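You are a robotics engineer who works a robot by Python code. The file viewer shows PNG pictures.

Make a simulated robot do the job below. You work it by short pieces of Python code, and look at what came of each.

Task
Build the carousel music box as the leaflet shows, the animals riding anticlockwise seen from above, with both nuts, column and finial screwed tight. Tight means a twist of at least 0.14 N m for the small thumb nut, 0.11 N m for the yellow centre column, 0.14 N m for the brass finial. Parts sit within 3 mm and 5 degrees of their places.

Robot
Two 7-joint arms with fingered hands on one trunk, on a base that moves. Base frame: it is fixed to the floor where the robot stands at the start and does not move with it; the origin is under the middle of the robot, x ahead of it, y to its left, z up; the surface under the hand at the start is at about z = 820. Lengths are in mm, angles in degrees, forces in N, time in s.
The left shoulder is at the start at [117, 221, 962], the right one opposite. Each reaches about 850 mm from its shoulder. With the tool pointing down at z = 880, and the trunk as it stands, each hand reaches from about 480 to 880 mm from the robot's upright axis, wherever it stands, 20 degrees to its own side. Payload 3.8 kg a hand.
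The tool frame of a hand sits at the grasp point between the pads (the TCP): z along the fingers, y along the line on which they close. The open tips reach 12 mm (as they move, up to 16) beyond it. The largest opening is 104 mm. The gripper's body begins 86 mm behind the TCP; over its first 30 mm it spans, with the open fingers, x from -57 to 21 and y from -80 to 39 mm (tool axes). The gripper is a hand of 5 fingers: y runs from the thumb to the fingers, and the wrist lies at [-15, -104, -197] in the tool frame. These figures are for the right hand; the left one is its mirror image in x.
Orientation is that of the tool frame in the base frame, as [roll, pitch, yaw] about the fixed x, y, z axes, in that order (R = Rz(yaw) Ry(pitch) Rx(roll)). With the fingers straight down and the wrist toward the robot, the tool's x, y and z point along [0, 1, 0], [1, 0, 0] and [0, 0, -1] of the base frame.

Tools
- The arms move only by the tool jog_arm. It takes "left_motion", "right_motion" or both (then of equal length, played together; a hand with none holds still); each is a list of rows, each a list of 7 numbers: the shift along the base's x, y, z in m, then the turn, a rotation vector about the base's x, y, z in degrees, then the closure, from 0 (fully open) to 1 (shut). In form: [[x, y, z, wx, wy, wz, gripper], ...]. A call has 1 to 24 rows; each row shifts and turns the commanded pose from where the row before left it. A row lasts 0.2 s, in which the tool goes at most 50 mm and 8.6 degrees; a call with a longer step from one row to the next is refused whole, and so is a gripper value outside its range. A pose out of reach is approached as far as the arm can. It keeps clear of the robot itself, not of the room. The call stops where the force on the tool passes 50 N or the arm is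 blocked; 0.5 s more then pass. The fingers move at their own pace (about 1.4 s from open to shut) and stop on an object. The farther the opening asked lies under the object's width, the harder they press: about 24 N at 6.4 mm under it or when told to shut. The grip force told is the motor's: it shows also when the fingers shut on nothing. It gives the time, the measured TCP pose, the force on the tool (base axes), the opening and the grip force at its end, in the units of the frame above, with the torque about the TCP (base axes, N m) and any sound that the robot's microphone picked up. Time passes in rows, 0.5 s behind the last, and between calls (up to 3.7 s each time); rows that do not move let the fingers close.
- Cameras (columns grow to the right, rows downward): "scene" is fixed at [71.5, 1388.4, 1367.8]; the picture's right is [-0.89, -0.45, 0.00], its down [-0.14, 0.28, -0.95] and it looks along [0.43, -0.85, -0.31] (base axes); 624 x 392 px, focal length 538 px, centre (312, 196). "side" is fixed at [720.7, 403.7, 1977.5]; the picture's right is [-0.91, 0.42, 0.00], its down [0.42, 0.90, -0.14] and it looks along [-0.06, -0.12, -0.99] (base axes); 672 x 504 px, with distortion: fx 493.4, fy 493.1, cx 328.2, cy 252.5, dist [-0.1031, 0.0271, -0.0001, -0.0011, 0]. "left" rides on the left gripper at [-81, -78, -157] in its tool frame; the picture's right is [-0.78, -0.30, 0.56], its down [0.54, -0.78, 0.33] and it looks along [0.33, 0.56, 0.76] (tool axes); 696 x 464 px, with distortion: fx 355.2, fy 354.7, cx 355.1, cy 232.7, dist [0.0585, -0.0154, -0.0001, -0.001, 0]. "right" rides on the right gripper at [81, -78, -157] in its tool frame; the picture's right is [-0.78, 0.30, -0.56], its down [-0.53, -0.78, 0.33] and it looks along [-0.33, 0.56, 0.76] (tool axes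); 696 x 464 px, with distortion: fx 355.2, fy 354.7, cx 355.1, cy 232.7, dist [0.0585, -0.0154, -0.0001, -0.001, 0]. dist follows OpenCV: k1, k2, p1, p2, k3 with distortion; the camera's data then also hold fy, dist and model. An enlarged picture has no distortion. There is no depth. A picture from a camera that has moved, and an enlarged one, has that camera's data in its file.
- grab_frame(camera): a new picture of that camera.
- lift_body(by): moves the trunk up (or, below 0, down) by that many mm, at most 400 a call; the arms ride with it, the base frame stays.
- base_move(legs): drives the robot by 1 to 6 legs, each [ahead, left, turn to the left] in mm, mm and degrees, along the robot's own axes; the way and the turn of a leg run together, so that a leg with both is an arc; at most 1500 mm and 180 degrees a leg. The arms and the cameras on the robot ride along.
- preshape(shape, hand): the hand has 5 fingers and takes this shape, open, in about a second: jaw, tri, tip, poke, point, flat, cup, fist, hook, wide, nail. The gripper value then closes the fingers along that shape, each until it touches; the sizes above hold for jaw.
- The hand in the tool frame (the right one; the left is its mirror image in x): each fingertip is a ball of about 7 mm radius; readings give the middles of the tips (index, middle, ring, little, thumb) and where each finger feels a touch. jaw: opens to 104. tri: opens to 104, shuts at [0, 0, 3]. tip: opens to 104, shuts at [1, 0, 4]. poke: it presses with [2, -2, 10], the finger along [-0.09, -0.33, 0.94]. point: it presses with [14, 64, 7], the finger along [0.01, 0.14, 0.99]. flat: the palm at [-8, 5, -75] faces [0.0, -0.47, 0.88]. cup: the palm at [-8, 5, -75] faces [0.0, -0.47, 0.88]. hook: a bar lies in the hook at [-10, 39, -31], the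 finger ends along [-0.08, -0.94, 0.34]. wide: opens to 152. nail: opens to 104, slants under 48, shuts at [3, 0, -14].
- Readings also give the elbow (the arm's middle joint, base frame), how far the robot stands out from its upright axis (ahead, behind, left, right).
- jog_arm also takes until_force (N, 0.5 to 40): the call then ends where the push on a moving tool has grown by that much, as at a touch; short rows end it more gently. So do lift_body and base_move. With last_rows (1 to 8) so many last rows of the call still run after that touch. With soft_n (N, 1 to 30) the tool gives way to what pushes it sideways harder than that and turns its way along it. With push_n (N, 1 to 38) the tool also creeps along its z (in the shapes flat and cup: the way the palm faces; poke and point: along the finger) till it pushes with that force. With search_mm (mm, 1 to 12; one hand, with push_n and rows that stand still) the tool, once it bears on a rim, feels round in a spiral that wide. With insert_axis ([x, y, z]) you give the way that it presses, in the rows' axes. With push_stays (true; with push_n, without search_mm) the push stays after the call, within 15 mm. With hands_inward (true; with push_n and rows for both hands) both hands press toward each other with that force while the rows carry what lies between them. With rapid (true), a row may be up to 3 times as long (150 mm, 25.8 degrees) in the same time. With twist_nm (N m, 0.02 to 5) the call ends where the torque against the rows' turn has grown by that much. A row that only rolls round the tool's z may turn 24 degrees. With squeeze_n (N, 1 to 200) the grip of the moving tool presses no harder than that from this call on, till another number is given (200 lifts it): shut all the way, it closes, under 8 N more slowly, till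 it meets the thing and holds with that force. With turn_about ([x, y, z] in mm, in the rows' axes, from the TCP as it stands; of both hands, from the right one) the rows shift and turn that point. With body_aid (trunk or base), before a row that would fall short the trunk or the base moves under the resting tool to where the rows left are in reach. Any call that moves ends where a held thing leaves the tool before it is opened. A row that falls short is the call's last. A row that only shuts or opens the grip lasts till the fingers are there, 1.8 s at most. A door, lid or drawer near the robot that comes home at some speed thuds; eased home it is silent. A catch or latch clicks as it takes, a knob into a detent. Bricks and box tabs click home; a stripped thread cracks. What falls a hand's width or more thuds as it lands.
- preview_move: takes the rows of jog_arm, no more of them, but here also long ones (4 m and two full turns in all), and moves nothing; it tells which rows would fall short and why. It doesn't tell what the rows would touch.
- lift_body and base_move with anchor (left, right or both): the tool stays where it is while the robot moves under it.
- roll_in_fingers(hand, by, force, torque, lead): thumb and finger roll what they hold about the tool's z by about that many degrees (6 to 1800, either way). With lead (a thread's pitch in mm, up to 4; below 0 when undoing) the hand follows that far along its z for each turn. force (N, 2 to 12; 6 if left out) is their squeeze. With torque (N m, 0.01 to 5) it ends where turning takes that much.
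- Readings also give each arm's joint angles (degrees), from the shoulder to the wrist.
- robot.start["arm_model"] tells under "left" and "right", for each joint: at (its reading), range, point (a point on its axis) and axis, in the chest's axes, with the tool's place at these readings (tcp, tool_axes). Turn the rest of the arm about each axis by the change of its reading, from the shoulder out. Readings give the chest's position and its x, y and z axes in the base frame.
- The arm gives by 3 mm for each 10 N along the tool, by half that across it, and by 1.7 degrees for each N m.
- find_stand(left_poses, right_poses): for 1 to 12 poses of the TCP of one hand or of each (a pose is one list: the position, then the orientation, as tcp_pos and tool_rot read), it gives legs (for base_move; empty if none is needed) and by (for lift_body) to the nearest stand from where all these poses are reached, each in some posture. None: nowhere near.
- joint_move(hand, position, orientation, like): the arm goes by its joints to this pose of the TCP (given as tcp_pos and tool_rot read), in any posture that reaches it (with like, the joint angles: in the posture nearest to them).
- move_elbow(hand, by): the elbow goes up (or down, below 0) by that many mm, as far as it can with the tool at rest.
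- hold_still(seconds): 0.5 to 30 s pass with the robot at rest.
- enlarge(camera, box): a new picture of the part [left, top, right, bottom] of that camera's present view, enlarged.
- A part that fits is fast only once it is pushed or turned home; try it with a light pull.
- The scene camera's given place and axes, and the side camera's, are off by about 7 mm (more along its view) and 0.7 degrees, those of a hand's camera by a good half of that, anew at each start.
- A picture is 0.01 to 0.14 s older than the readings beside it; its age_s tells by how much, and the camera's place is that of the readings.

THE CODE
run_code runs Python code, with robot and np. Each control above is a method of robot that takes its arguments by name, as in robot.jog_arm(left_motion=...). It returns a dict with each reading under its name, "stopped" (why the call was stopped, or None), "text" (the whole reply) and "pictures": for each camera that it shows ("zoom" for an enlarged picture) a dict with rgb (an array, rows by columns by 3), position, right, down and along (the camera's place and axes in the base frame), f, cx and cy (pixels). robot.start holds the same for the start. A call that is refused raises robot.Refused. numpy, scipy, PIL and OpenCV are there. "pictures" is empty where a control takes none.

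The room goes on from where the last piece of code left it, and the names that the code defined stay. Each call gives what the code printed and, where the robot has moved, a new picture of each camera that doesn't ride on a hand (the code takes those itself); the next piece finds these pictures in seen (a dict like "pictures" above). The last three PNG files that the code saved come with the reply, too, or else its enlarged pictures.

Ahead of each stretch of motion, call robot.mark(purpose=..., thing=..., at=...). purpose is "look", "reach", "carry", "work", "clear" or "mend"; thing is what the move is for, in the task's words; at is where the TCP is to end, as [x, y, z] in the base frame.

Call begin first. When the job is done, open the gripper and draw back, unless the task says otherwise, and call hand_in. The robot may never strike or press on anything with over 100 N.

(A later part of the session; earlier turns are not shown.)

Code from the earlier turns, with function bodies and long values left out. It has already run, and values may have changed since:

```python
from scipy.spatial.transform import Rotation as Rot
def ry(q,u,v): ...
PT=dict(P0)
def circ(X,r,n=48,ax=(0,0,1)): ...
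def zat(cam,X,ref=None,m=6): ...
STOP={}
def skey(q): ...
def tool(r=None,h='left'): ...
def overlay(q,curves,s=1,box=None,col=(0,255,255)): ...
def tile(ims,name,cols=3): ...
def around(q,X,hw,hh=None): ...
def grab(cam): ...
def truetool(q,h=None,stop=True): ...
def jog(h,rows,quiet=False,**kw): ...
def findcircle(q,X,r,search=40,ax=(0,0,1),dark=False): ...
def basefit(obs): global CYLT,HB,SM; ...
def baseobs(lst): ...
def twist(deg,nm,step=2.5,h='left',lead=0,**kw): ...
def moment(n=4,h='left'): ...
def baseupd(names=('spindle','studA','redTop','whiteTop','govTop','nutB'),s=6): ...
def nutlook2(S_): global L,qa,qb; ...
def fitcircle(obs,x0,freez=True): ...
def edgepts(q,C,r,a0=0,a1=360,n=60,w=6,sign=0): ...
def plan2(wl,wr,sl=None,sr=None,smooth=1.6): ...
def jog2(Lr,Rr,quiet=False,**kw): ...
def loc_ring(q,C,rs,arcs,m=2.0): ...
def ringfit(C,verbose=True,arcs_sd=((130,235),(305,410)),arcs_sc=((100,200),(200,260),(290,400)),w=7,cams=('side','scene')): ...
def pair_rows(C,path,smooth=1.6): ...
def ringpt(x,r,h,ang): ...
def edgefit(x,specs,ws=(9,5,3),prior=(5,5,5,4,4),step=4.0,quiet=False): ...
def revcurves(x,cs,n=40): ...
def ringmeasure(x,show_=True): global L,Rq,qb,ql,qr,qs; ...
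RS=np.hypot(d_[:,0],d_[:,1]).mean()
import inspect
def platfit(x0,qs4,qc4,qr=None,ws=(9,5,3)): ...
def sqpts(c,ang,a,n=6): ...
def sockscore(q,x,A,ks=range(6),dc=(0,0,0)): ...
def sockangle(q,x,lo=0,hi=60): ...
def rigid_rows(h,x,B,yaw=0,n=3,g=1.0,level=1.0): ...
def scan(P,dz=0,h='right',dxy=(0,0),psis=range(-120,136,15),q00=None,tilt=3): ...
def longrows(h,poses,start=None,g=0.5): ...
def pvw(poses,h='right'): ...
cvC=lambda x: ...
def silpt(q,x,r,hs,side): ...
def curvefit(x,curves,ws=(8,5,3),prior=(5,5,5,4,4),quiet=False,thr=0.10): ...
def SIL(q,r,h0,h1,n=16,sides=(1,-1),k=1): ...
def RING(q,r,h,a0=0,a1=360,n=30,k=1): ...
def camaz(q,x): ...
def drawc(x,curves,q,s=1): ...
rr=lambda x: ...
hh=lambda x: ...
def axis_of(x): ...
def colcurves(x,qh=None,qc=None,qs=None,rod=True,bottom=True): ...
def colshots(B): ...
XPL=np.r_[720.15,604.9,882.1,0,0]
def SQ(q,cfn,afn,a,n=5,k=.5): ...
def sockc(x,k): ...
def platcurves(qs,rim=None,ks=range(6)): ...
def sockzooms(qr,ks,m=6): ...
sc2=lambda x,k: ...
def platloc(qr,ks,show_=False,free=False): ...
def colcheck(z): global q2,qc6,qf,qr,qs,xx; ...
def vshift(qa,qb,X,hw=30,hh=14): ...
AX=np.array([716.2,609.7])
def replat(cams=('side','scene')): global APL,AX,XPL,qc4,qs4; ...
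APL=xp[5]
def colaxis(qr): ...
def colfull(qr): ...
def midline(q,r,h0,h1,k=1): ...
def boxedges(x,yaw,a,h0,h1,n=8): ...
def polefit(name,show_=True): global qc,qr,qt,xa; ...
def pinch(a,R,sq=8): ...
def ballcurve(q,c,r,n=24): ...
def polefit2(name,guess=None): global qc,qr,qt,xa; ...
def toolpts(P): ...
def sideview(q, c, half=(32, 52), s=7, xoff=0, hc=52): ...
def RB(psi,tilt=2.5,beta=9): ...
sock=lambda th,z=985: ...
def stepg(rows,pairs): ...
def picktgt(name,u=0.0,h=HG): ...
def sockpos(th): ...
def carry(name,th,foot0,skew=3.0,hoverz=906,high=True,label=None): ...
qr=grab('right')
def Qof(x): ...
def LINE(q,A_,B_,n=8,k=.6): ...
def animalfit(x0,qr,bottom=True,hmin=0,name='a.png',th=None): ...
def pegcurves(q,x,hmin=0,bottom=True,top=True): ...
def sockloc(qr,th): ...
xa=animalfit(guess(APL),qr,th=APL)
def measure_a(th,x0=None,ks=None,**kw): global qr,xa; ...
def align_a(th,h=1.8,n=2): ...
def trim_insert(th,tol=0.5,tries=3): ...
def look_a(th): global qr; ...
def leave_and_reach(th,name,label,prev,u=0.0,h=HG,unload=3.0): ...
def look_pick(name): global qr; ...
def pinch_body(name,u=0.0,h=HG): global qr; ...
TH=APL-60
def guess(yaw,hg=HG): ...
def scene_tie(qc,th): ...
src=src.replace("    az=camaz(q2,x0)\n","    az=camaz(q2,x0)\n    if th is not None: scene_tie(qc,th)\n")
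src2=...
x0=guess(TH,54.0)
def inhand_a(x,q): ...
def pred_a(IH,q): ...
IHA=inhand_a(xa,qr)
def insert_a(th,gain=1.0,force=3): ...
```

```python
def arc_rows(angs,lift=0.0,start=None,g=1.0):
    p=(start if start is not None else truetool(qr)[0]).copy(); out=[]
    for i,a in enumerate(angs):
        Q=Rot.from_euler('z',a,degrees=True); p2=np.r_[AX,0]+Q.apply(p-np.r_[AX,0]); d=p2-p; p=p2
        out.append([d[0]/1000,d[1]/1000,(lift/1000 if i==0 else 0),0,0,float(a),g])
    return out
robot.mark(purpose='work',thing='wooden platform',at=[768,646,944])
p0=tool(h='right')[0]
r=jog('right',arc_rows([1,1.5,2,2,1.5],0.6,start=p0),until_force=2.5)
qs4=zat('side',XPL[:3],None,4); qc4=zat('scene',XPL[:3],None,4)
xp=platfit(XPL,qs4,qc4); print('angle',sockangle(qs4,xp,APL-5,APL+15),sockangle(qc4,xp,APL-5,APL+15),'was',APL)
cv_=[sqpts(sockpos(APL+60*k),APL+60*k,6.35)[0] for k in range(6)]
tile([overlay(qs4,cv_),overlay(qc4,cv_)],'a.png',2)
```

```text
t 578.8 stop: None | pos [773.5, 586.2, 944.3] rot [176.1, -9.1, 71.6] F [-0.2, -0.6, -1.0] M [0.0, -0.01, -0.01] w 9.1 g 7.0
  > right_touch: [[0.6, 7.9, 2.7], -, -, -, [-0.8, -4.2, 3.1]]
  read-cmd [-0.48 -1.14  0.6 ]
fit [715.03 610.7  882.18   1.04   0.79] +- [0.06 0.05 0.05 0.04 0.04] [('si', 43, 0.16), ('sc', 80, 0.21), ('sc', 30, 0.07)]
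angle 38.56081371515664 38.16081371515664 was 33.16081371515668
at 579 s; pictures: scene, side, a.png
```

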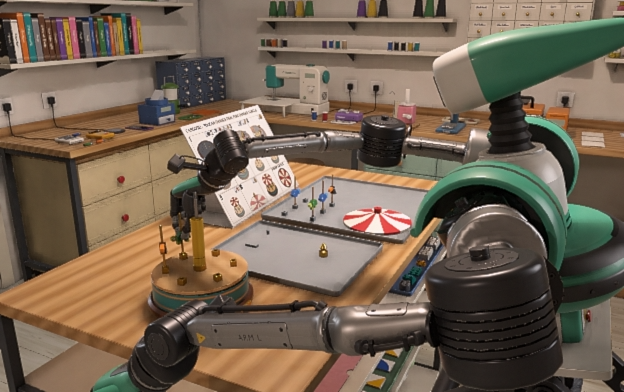

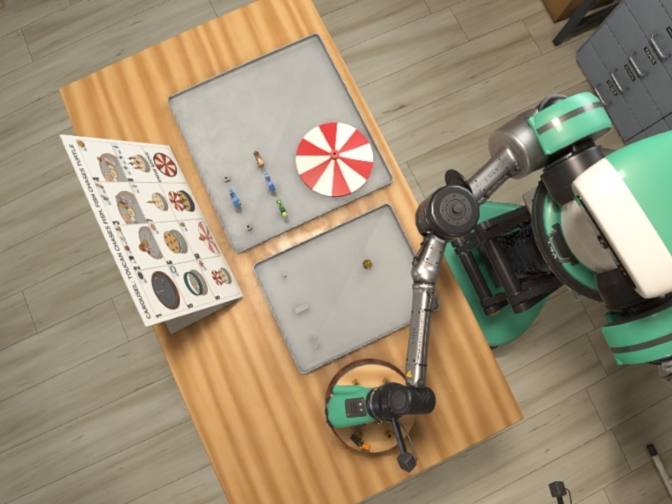

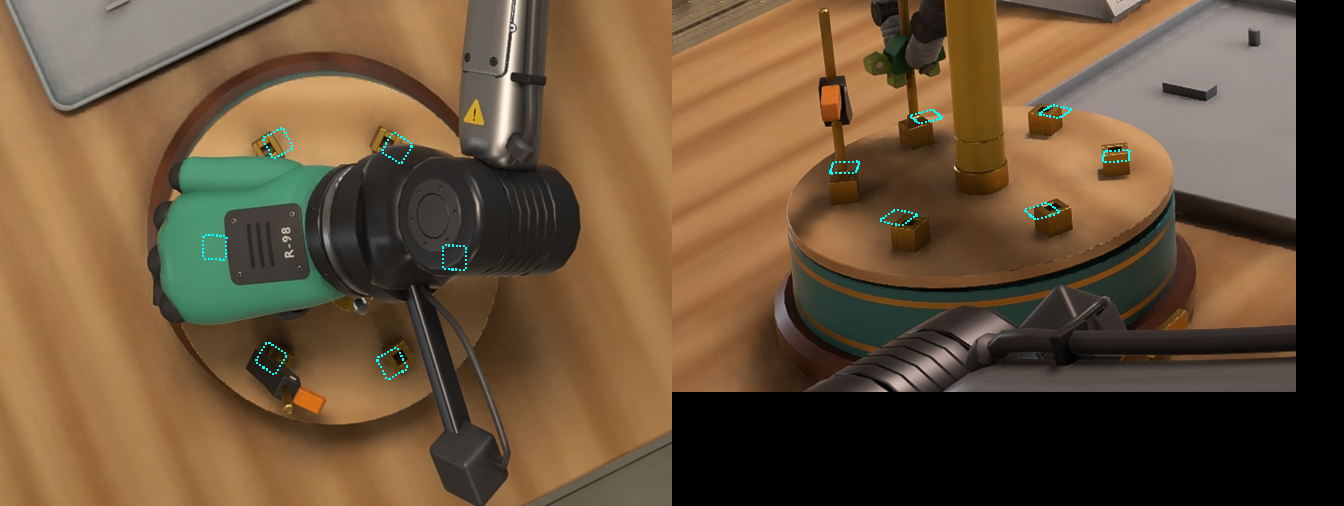

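```python
p0=tool(h='right')[0]
r=jog('right',arc_rows([4,6.5,7,7,7,7,7,5.5,3],0,start=p0),until_force=5)
def platnow(guessA,lo=-8,hi=8,show_=True):
    global XPL,APL,qs4,qc4
    qs4=zat('side',XPL[:3],None,4); qc4=zat('scene',XPL[:3],None,4)
    xp=platfit(XPL,qs4,qc4); a1=sockangle(qs4,xp,guessA+lo,guessA+hi); a2=sockangle(qc4,xp,guessA+lo,guessA+hi); print('angle',round(a1,1),round(a2,1))
    XPL=xp; APL=a1
    cv_=[sqpts(ringpt(xp,RS,18.2,APL+60*k)[0],APL+60*k,6.35)[0] for k in range(6)]+revcurves(xp,[(93.9,5.8)],90)
    if show_: tile([overlay(qs4,cv_),overlay(qc4,cv_)],'c.png',2)
XPL=xp; platnow(33); look_a(33)
```

```text
t 581.9 stop: None | pos [771.1, 644.6, 943.9] rot [176.1, -9.0, 125.6] F [0.5, -1.1, -0.2] M [-0.01, 0.0, 0.0] w 9.2 g 7.1
  > right_touch: [[1.8, 8.8, 3.1], -, -, -, [-0.3, -4.2, 3.6]]
  read-cmd [ 1.32 -0.66  0.2 ]
fit [715.17 610.9  882.19   0.35   1.11] +- [0.05 0.05 0.05 0.05 0.03] [('si', 44, 0.16), ('sc', 81, 0.25), ('sc', 30, 0.12)]
angle 31.2 31.0
at 582 s; pictures: scene, side, c.png, b.png
```

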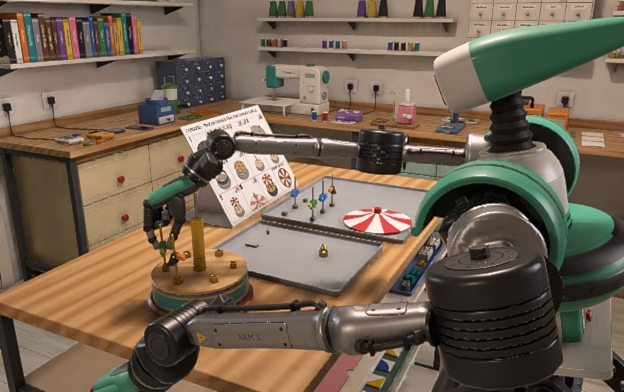

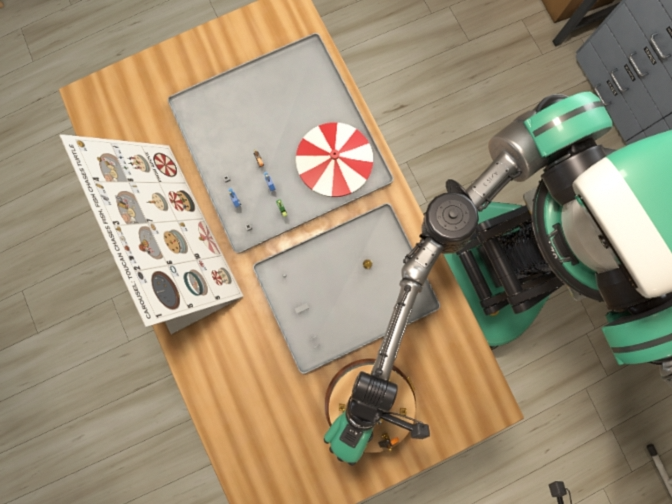

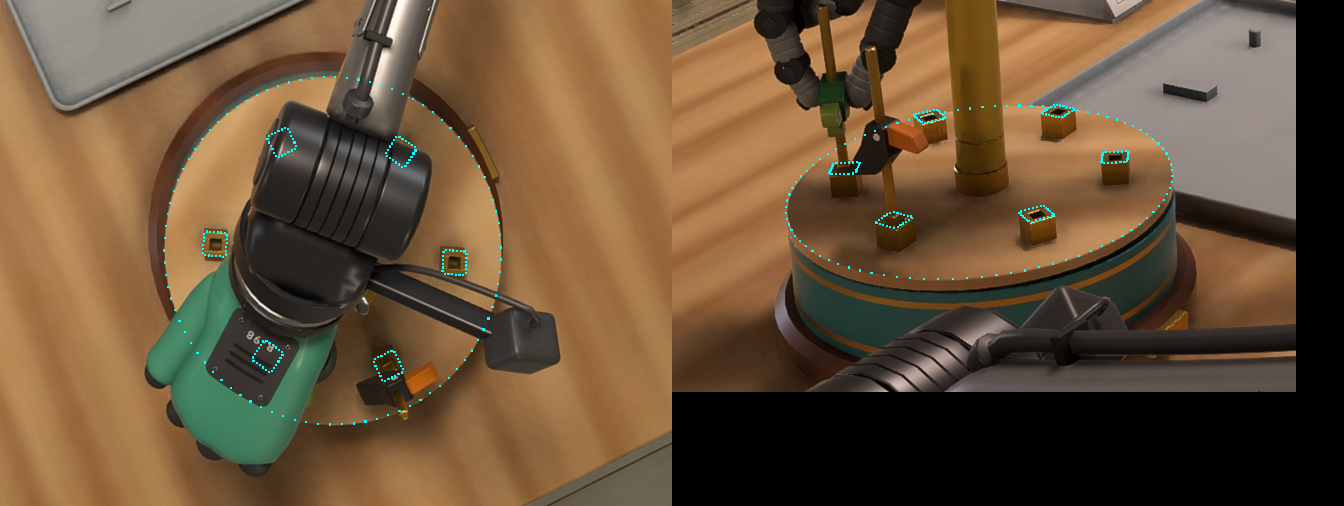

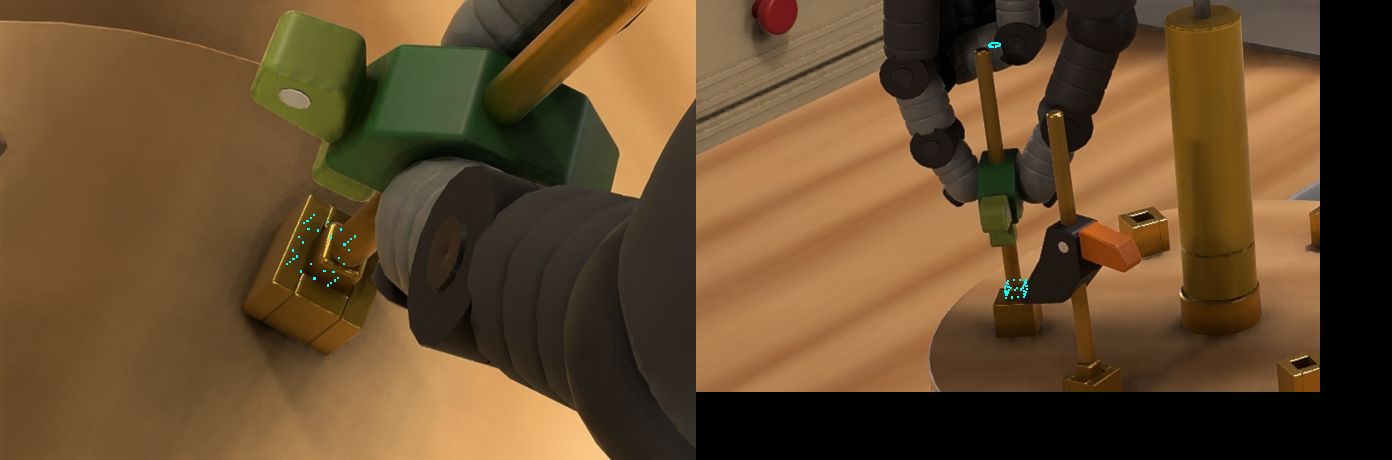

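```python
def sockpos(th): return ringpt(XPL,66.16,18.2,th)[0]
def sockc(x,k): return ringpt(np.r_[x[:3],XPL[3:5]],66.16,18.2,x[5]+60*k)[0]
def sockloc(qr,th):
    S=sockpos(th); q=zat('right',S,qr,6); s0=STOP.get(skey(qr),np.zeros(6)).copy(); az=camaz(q,np.r_[S,0,0])
    vis=[np.cos(np.radians(th+90*j-az))>0.2 for j in range(4)]
    cur=[c_ for a_ in(3.4,6.35) for j,c_ in enumerate(SQ(q,lambda x:x[:3],lambda x:th,a_,n=9)) if vis[j]]
    xs=curvefit(np.r_[S,0,0],[(q_,(lambda y,fn=fn:fn(np.r_[y[:2],S[2],0,0]))) for q_,fn in cur],ws=(4,2.5,1.5),prior=(2,2,1,1,1),quiet=True)
    s0[:2]-=xs[:2]-S[:2]; STOP[skey(qr)]=s0; print('socket resid',xs[:2]-S[:2])
def lean_a(th,ks):
    """lean of the seated animal: from its pole top, in the hand and scene cameras"""
    global qr
    qr=grab('right'); platloc(qr,ks); F=ringpt(XPL,66.16,5.8,th)[0]; T0=F+axis_of(XPL)*100
    qt=zat('right',T0,qr,4); (u,v),s=findcircle(qt,T0,1.75,90); c,d=ry(qt,u,v); top=c+d*(T0[2]-c[2])/d[2]
    e=top-T0; print('score',round(s,2),'top off by',e[:2],'radial/tangential',Rot.from_euler('z',-th,degrees=True).apply(e)[:2])
    overlay(qt,[circ(top,1.75)]).save('a.png'); return e
e=lean_a(APL,[2,5])
```

```text
platform seen [715.5  609.97 879.61  30.87]
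score 0.88 top off by [3.95 3.74] radial/tangential [5.32 1.16]
at 582 s; pictures: a.png
```

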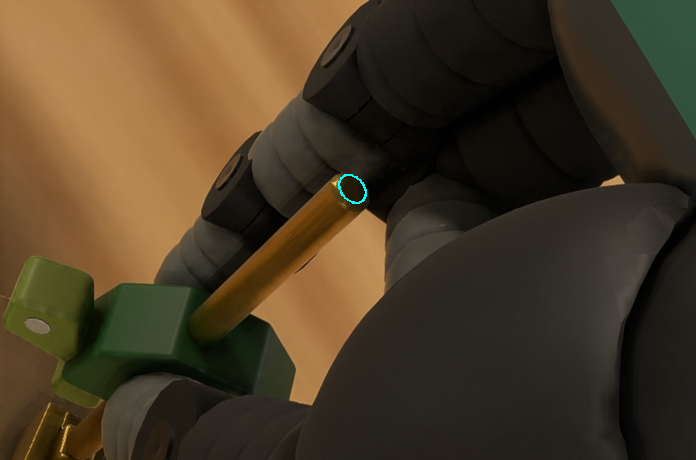

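```python
def ease(th,dr,dt,dz=-0.6):
    d=Rot.from_euler('z',th,degrees=True).apply([dr,dt,dz]); return jog('right',[[*(d/1000),0,0,0,1.0]],quiet=True)
ease(APL,-1.4,-1.4)
leave_and_reach(APL,'fishF','fish','turtle',1.0,54.0,unload=0.5)
platnow(APL,-5,5)
r=pinch_body('fishF',1.0,54.0); look_pick('fishF')
def tops(ks,name='b.png'):
    """lean of the standing animals against the platform, by the side and scene cameras"""
    ims=[]
    for k in ks:
        th=APL+60*k; F=ringpt(XPL,66.16,5.8,th)[0]; T0=F+axis_of(XPL)*100; qs=zat('side',T0,None,6); qc=zat('scene',T0,None,6)
        (u,v),s=findcircle(qs,T0,2.1,18); c,d=ry(qs,u,v); top=c+d*(T0[2]-c[2])/d[2]
        print(round(th),'score',round(s,2),'top off radial/tangential',Rot.from_euler('z',-th,degrees=True).apply(top-T0)[:2])
        for q in(qs,qc): ims.append(overlay(q,[circ(top,2.3,n=12) if 'n' in inspect.signature(circ).parameters else circ(top,2.3),np.array([T0])],3,around(q,T0,35,35)))
    tile(ims,name,6)
tops([0,1])
```

```text
18 rows
t 589.3 stop: None | pos [804.3, 53.3, 881.7] rot [177.2, -8.7, 91.6] F [0.1, 0.2, -0.5] M [-0.01, 0.0, 0.01] w 29.2 g 0.0
  read-cmd [-0.25  0.68  0.26]
fit [715.22 610.86 882.21   0.46   1.15] +- [0.04 0.04 0.05 0.05 0.03] [('si', 55, 0.13), ('sc', 82, 0.15), ('sc', 30, 0.14)]
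angle 31.4 31.4
score 1.12 offset [-0.13 -0.79 -0.88]
t 591.0 stop: None | pos [804.3, 53.3, 881.3] rot [177.2, -8.7, 91.6] F [-0.3, -0.5, 0.3] M [-0.01, 0.01, -0.02] w 11.4 g 6.7
  > left_mean force: [-0.05, -0.09, -0.22]
  > right_touch: [[0.9, 7.1, 3.2], -, -, -, [0.1, -5.2, 3.0]]
  read-cmd [-0.25  0.68 -0.14]
[1.0, 11.2, 2.1] [0.7, -10.9, 2.4]
cam tool [806.11  53.97 881.89]
31 score 0.86 top off radial/tangential [0.18 0.06]
91 score 0.95 top off radial/tangential [ 0.19 -0.25]
at 591 s; pictures: scene, side, c.png, a.png, b.png
```

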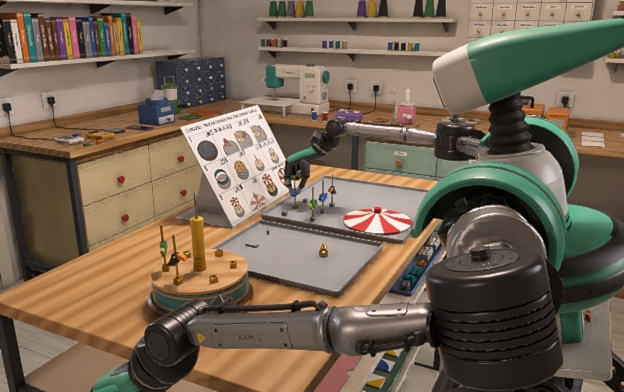

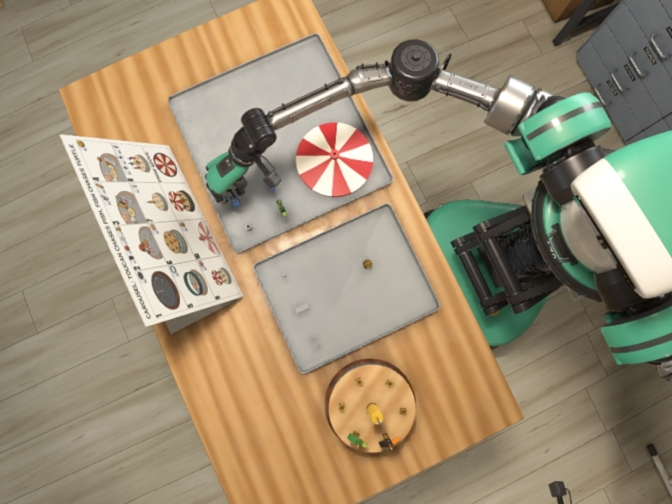

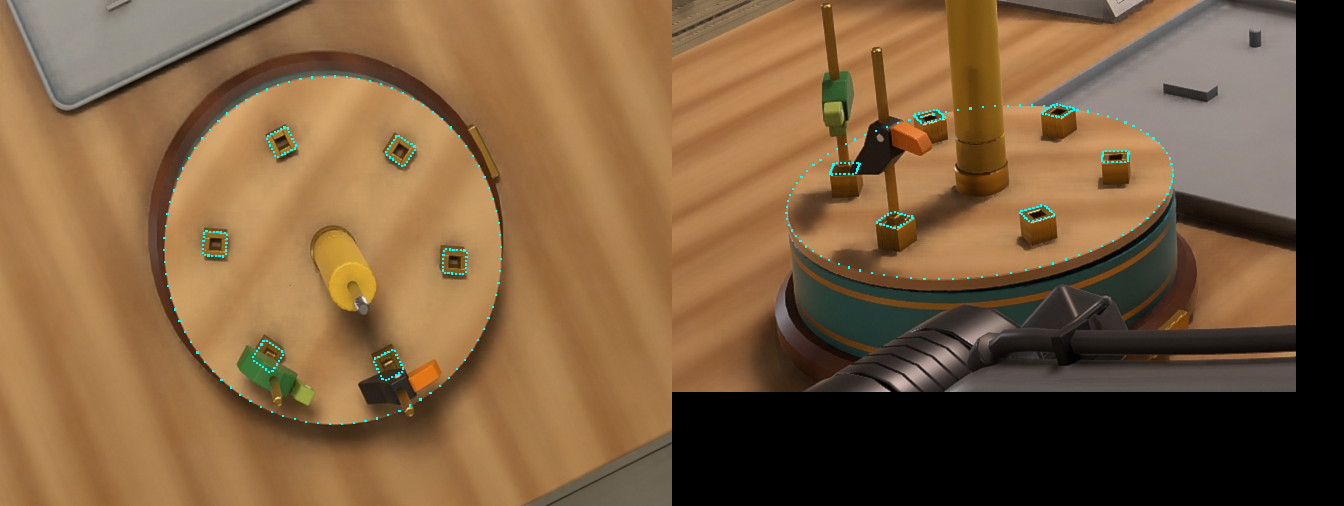

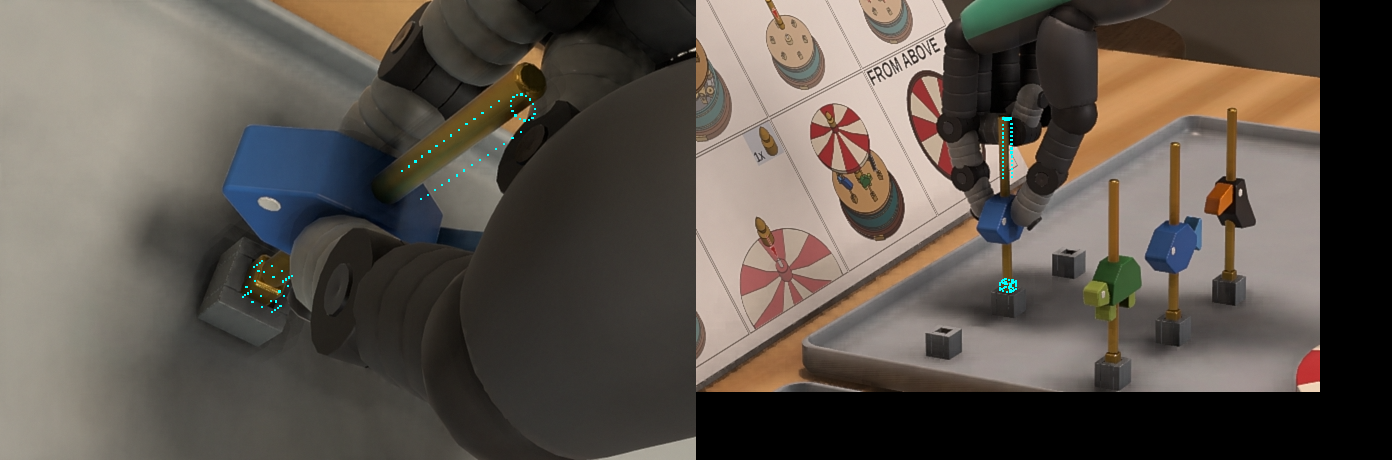

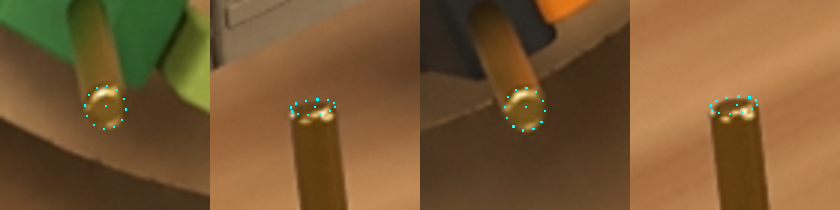

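```python
TH=APL-60
foot0=np.r_[PT['fishF'][:2],824.2]+[0.3,0,0]; r=carry('fishF',TH,foot0,skew=2.0,high=False,label='fish',hoverz=906.5)
def measure_a(th,x0=None,ks=(4,5),**kw):
    global qr,xa,IHA
    qr=grab('right'); platloc(qr,list(ks),True); sockloc(qr,th)
    if x0 is None: x0=guess(th,53.0)
    elif isinstance(x0,str): x0=pred_a(IHA,qr); print('pred',x0); kw.setdefault('zsig',1.2)
    xa=animalfit(x0,qr,th=th,**kw); IHA=inhand_a(xa,qr); e=xa[:3]-sockpos(th)
    print('foot-socket',e,'rad/tan',Rot.from_euler('z',-th,degrees=True).apply(e)[:2],'yaw',round(xa[5]-th,1)); return xa
measure_a(TH);
```

```text
20 rows
t 595.3 stop: None | pos [775.2, 582.7, 961.9] rot [177.1, -9.2, 60.3] F [0.2, 0.0, 1.1] M [0.0, 0.02, 0.01] w 10.7 g 6.9
  > right_touch: [[1.5, 7.4, 3.1], -, -, -, [1.2, -5.0, 2.8]]
  read-cmd [ 2.26  2.3  -1.7 ]
platform seen [715.08 611.13 882.37  31.4 ]
socket resid [0.04 0.06]
scene tie px [0.25 1.  ]
animal [776.8  584.2  905.63  -0.87  -1.09 -32.15]
foot-socket [3.35 4.64 5.05] rad/tan [0.72 5.68] yaw -3.6
at 595 s; pictures: scene, side, c.png, a.png
```

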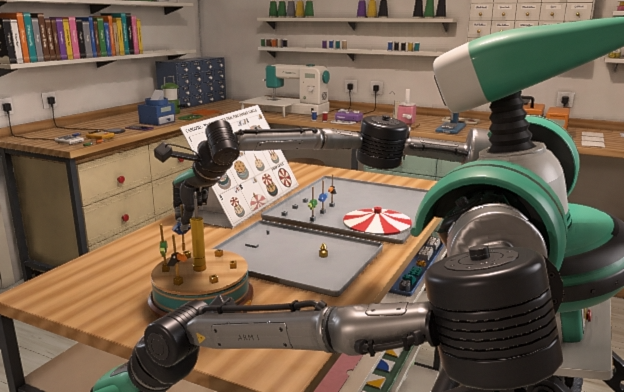

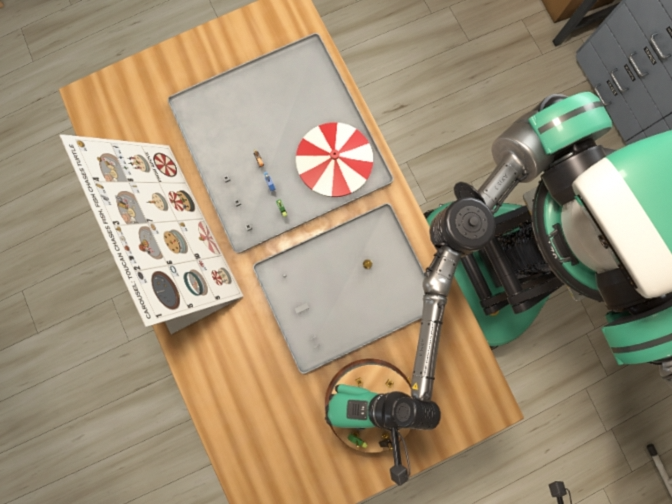

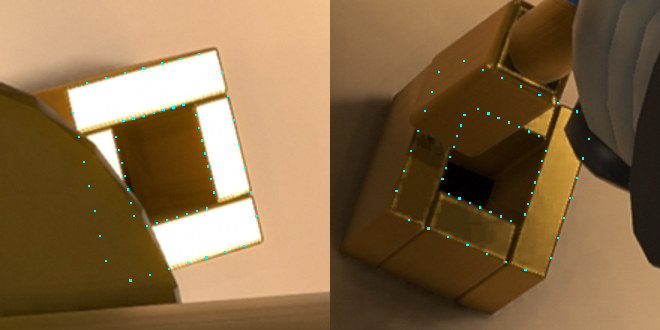

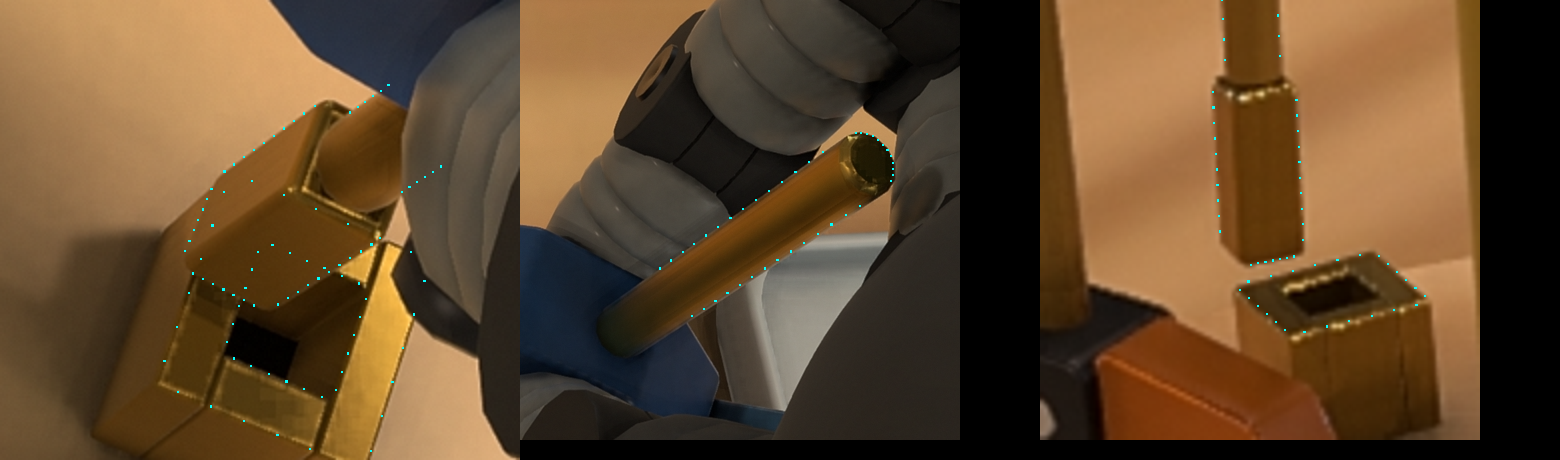

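```python
align_a(TH,h=2.4,n=3); measure_a(TH,'pred');
```

```text
t 596.4 stop: None | pos [771.4, 577.9, 959.9] rot [177.5, -7.8, 63.0] F [-0.2, 0.1, -0.6] M [-0.02, 0.01, 0.01] w 9.3 g 6.6
  > right_touch: [[1.3, 7.8, 2.6], -, -, -, [-0.8, -5.2, 2.5]]
  read-cmd [ 1.09  1.33 -1.08]
platform seen [715.99 611.55 882.32  31.56]
socket resid [0.07 0.15]
pred [772.52 577.37 903.36   0.07  -0.06 -29.21]
scene tie px [0.25 1.25]
animal [770.9  577.38 902.97   2.15  -0.69 -29.29]
foot-socket [-2.56 -2.17  2.4 ] rad/tan [-1.2  -3.13] yaw -0.7
at 596 s; pictures: scene, side, c.png, a.png
```

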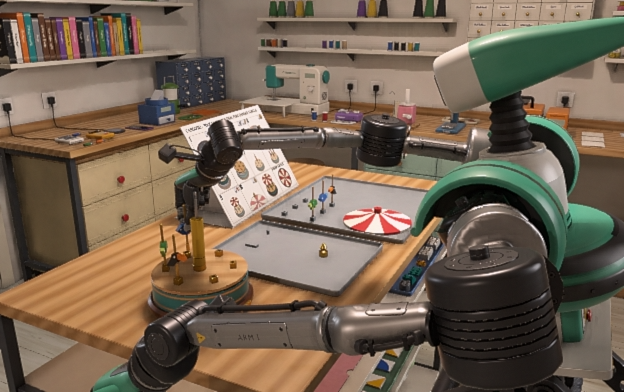

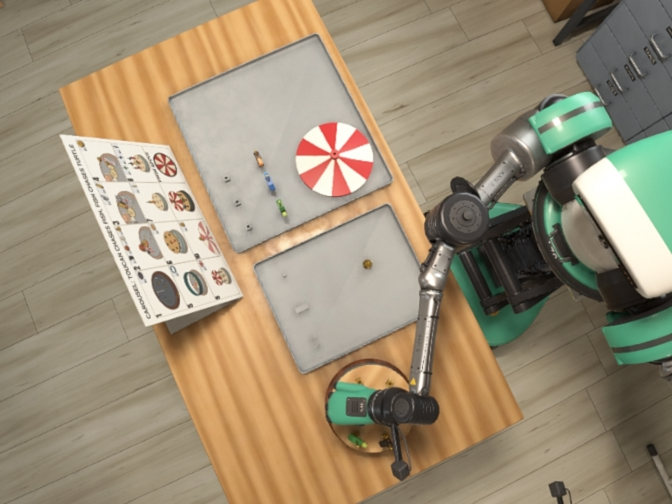

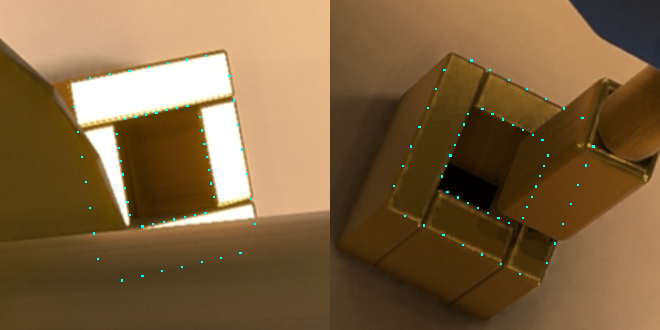

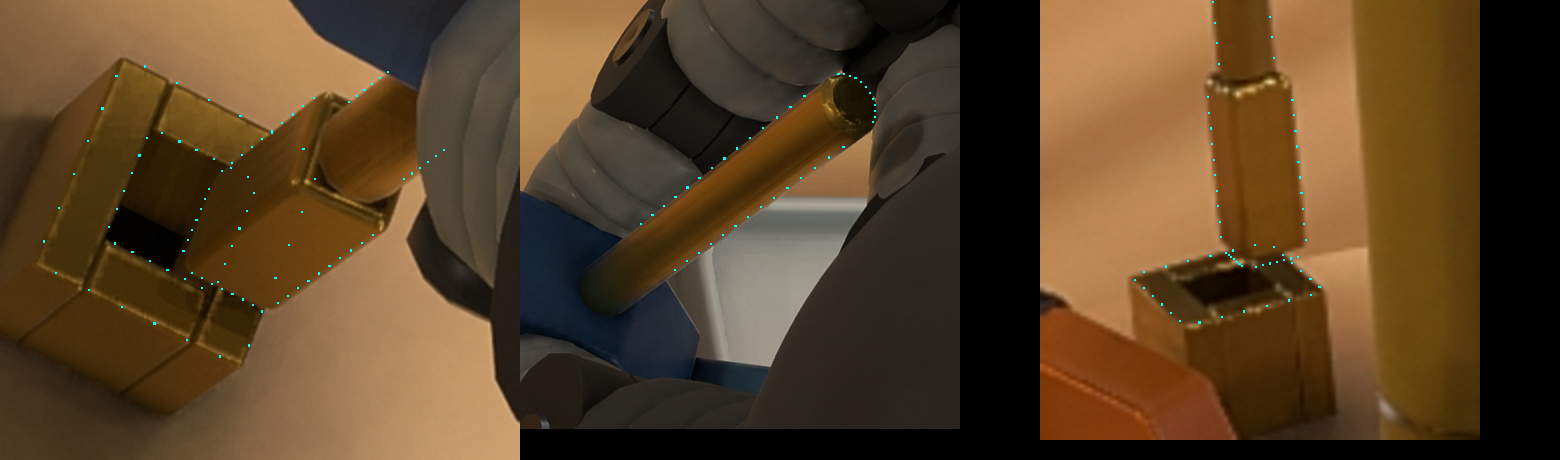

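```python
measure_a(TH,np.r_[xa[:2],904.0,xa[3:]],zsig=0.5)
e=xa[:3]-sockpos(TH); 
jog('right',[[-0.45*e[0]/1000,-0.45*e[1]/1000,-0.0005,0,0,0,1.0]]*2); measure_a(TH,'pred',zsig=0.7);
```

```text
platform seen [716.02 611.5  882.24  31.54]
socket resid [0.08 0.16]
scene tie px [0.25 1.25]
animal [770.65 577.75 903.99   2.    -0.45 -28.6 ]
foot-socket [-2.8  -1.81  3.42] rad/tan [-1.6  -2.93] yaw 0.0
t 597.0 stop: None | pos [772.8, 578.6, 959.1] rot [177.5, -7.8, 63.0] F [0.2, -0.4, 0.1] M [0.02, -0.04, 0.0] w 9.2 g 6.6
  > right_touch: [[0.0, 7.1, 3.4], -, -, -, [0.2, -5.8, 3.0]]
  read-cmd [-0.04  0.4  -0.88]
platform seen [714.79 611.15 883.8   31.41]
socket resid [-0.05  0.1 ]
pred [773.01 580.35 902.96   2.05  -0.47 -28.7 ]
scene tie px [0.25 1.25]
animal [772.78 580.19 902.63   2.45  -0.64 -27.91]
foot-socket [-0.67  0.64  2.05] rad/tan [-0.89  0.24] yaw 0.7
at 597 s; pictures: scene, side, c.png, a.png
```

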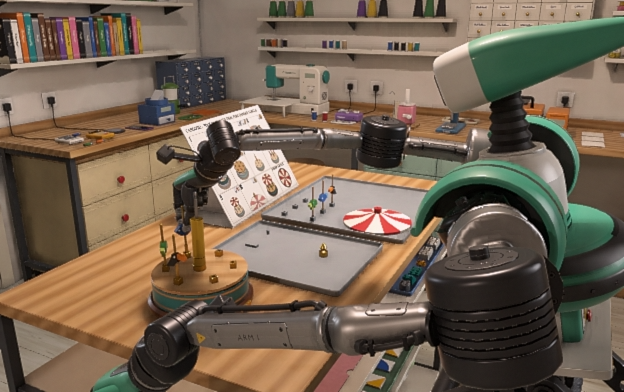

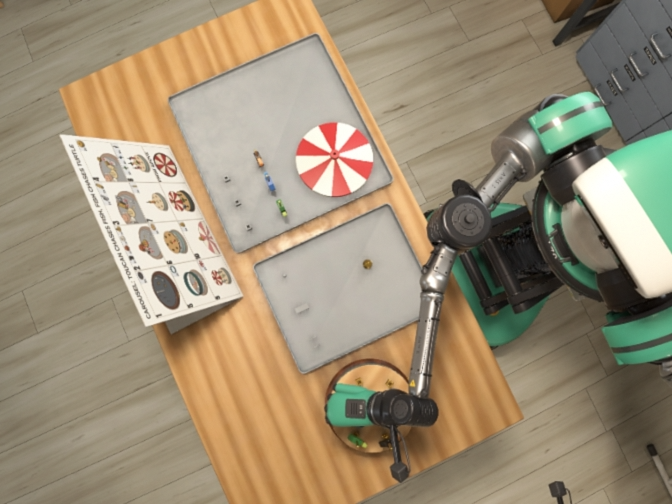

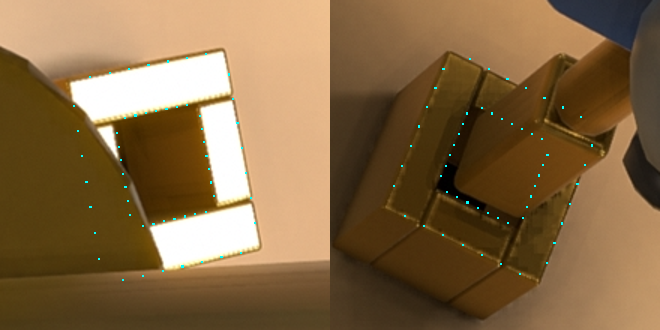

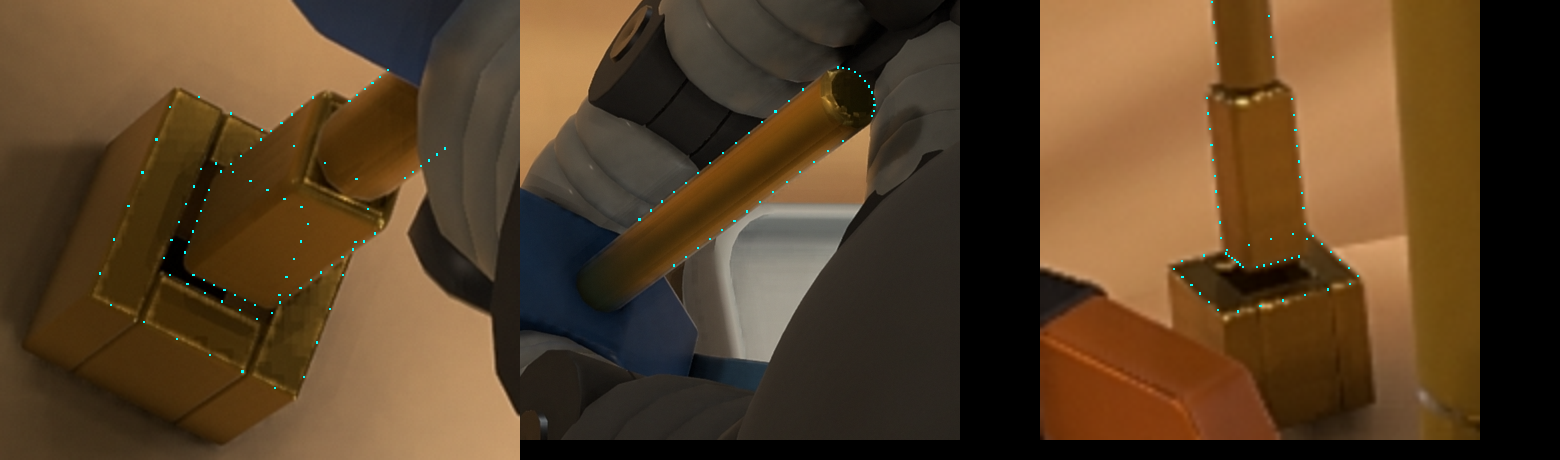

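```python
def insert_a(th,gain=1.0,force=3):
    e=xa[:3]-sockpos(th); z0=tool(h='right')[0][2]; depth=e[2]+12.4; d0=float(np.clip(e[2]-1.3,0.3,3))
    ln=-(axis_of(xa)-axis_of(XPL))[:2]*(52-12)*0.8
    rows=[[-gain*e[0]/1000,-gain*e[1]/1000,-d0/1000,0,0,0,1.0],[0,0,-0.0007,0,0,0,1.0],[0,0,-0.001,0,0,0,1.0],[0,0,-0.0015,0,0,0,1.0]]+[[ln[0]/5000,ln[1]/5000,-(depth+2.5-3.2-d0)/5000,0,0,0,1.0]]*5
    r=jog('right',rows,until_force=force); dn=z0-tool(h='right')[0][2]; print('went down',round(dn,1),'of',round(depth,1)); return dn,depth
def look_a(th):
    global qr
    S=sockpos(th); qr=grab('right'); q1=zat('right',S+[0,0,10],qr,5); qc=zat('scene',S+[0,0,35],None,6); xA=np.r_[ringpt(XPL,66.16,5.8,th)[0],XPL[3:5]]
    cv_=boxedges(xA,th,2.9,12.4,16,4)+revcurves(xA,[(1.75,100)],12)
    tile([overlay(q1,cv_),overlay(qc,cv_)],'b.png',2)
def swing(total,lift=0.5):
    p0=tool(h='right')[0]; w=np.array([2.5,5,7,7.5,7.5,7.5,7.5,7.5,6,3.5,1.5]); w=w*total/w.sum()
    robot.mark(purpose='work',thing='wooden platform',at=(np.r_[AX,0]+Rot.from_euler('z',total,degrees=True).apply(p0-np.r_[AX,0])).round().tolist())
    return jog('right',arc_rows(w,lift,start=p0),until_force=5)
dn,depth=insert_a(TH)
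if dn>depth-1.8:
    swing(33-TH+3.0); platnow(33); look_a(APL)
else: look_a(TH)
```

```text
t 599.3 stop: None | pos [772.6, 578.8, 942.4] rot [177.5, -8.0, 63.0] F [0.4, -0.2, 2.8] M [-0.03, 0.01, 0.01] w 9.3 g 6.6
  > right_touch: [[1.2, 7.2, 3.6], -, -, -, [-0.4, -4.8, 2.9]]
  read-cmd [ 0.21  0.24 -0.63]
went down 16.7 of 14.5
t 602.9 stop: None | pos [769.3, 648.6, 942.9] rot [177.4, -7.6, 127.2] F [-0.3, -1.4, 1.6] M [0.0, -0.01, -0.01] w 9.0 g 6.3
  > right_touch: [[1.0, 7.8, 4.5], -, -, -, [0.9, -5.0, 3.1]]
  read-cmd [ 0.92 -0.79 -0.63]
fit [714.94 610.93 882.13   0.51   1.03] +- [0.05 0.06 0.06 0.05 0.04] [('si', 39, 0.16), ('sc', 75, 0.15), ('sc', 30, 0.13)]
angle 32.6 32.6
at 603 s; pictures: scene, side, c.png, b.png
```

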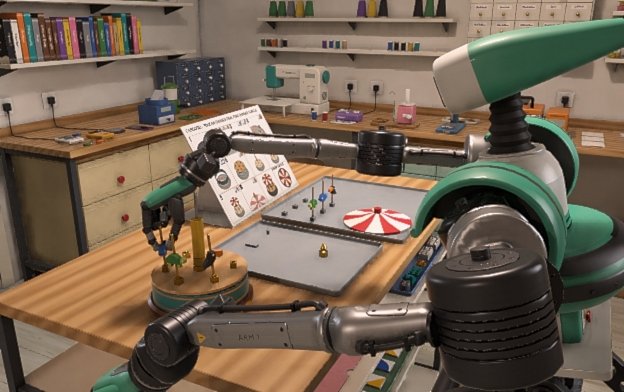

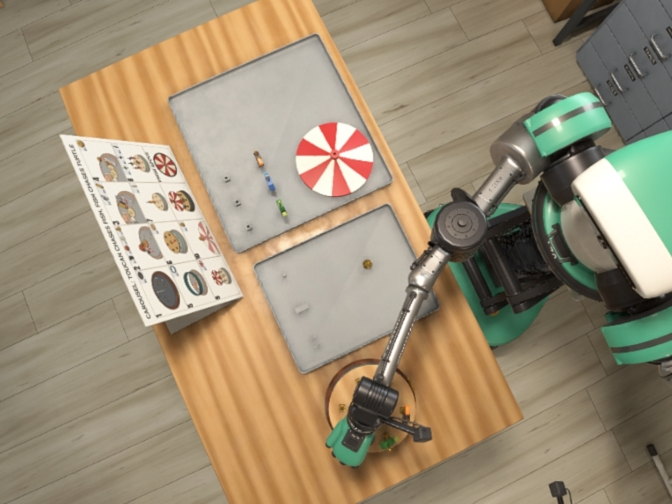

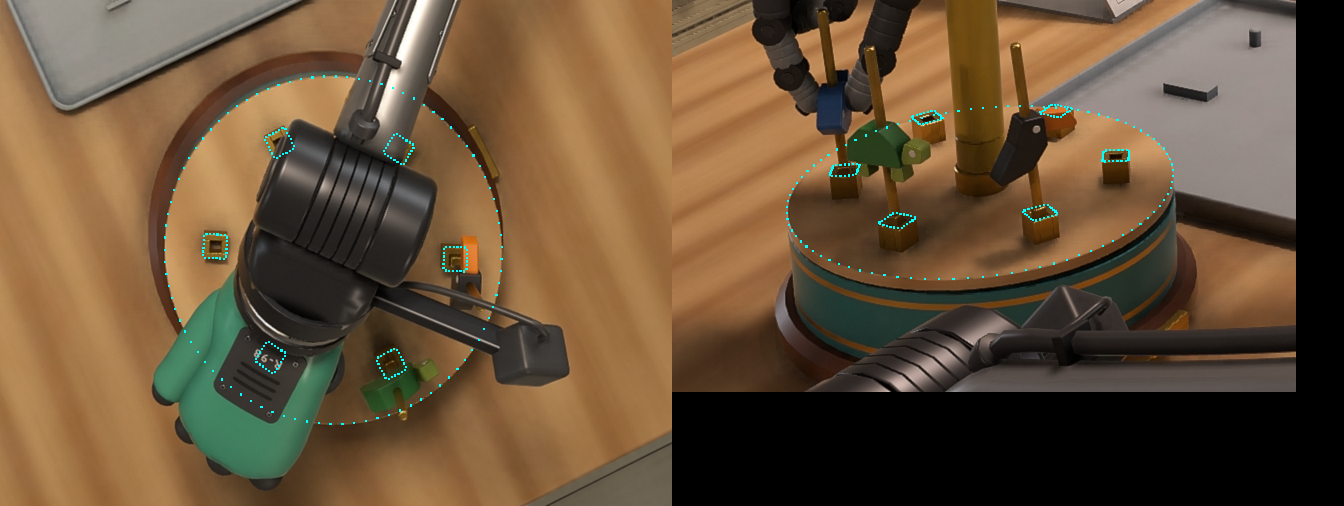

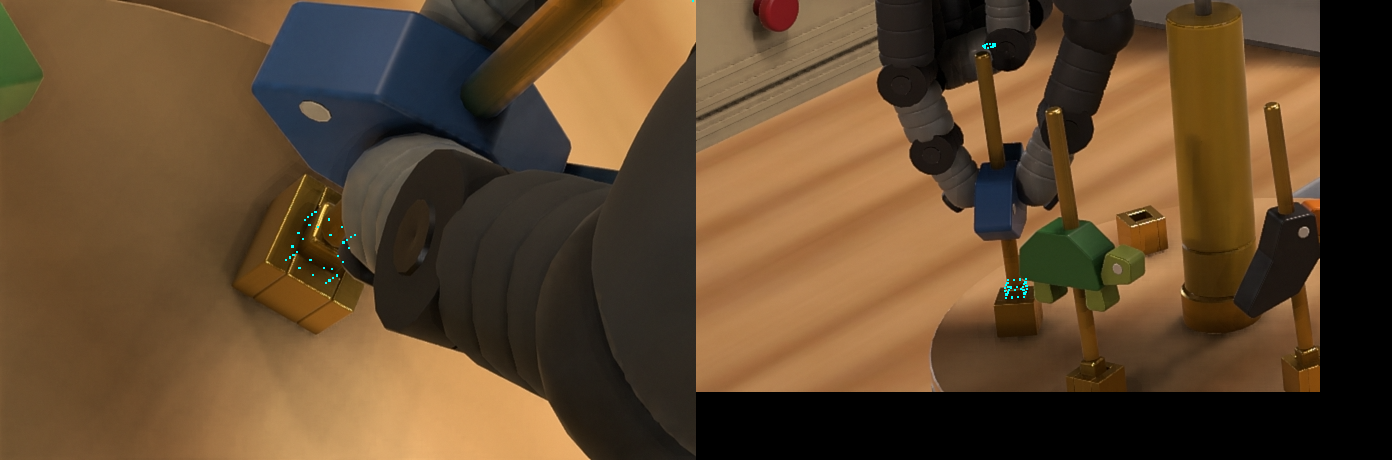

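```python
ease(APL,-0.8,-2.2,0)
leave_and_reach(APL,'touN','toucan','fish',-0.5,54.5,unload=1.0)
platnow(APL,-5,5)
r=pinch_body('touN',-0.5,54.5); look_pick('touN'); tops([0,1,2])
```

```text
19 rows
t 609.5 stop: None | pos [706.3, -2.5, 897.0] rot [174.7, -8.2, 92.0] F [1.0, -0.4, 39.2] M [-0.54, -0.18, -0.02] w 27.8 g 0.1
  > right_touch: [-, [-10.0, 7.9, -28.0], -, -, -]
  read-cmd [-9.22 13.65 15.06]
fit [715.11 610.95 882.19  -0.     1.25] +- [0.05 0.05 0.05 0.05 0.03] [('si', 55, 0.15), ('sc', 77, 0.14), ('sc', 30, 0.12)]
angle 32.4 32.6
score 0.57 offset [  7.47 -15.94 -15.78]
cam tool [707.83  -2.55 897.72]
32 score 0.79 top off radial/tangential [0.1  0.11]
92 score 0.95 top off radial/tangential [ 0.38 -5.35]
152 score 0.93 top off radial/tangential [ 0.49 -4.9 ]
at 609 s; pictures: scene, side, c.png, a.png, b.png
```

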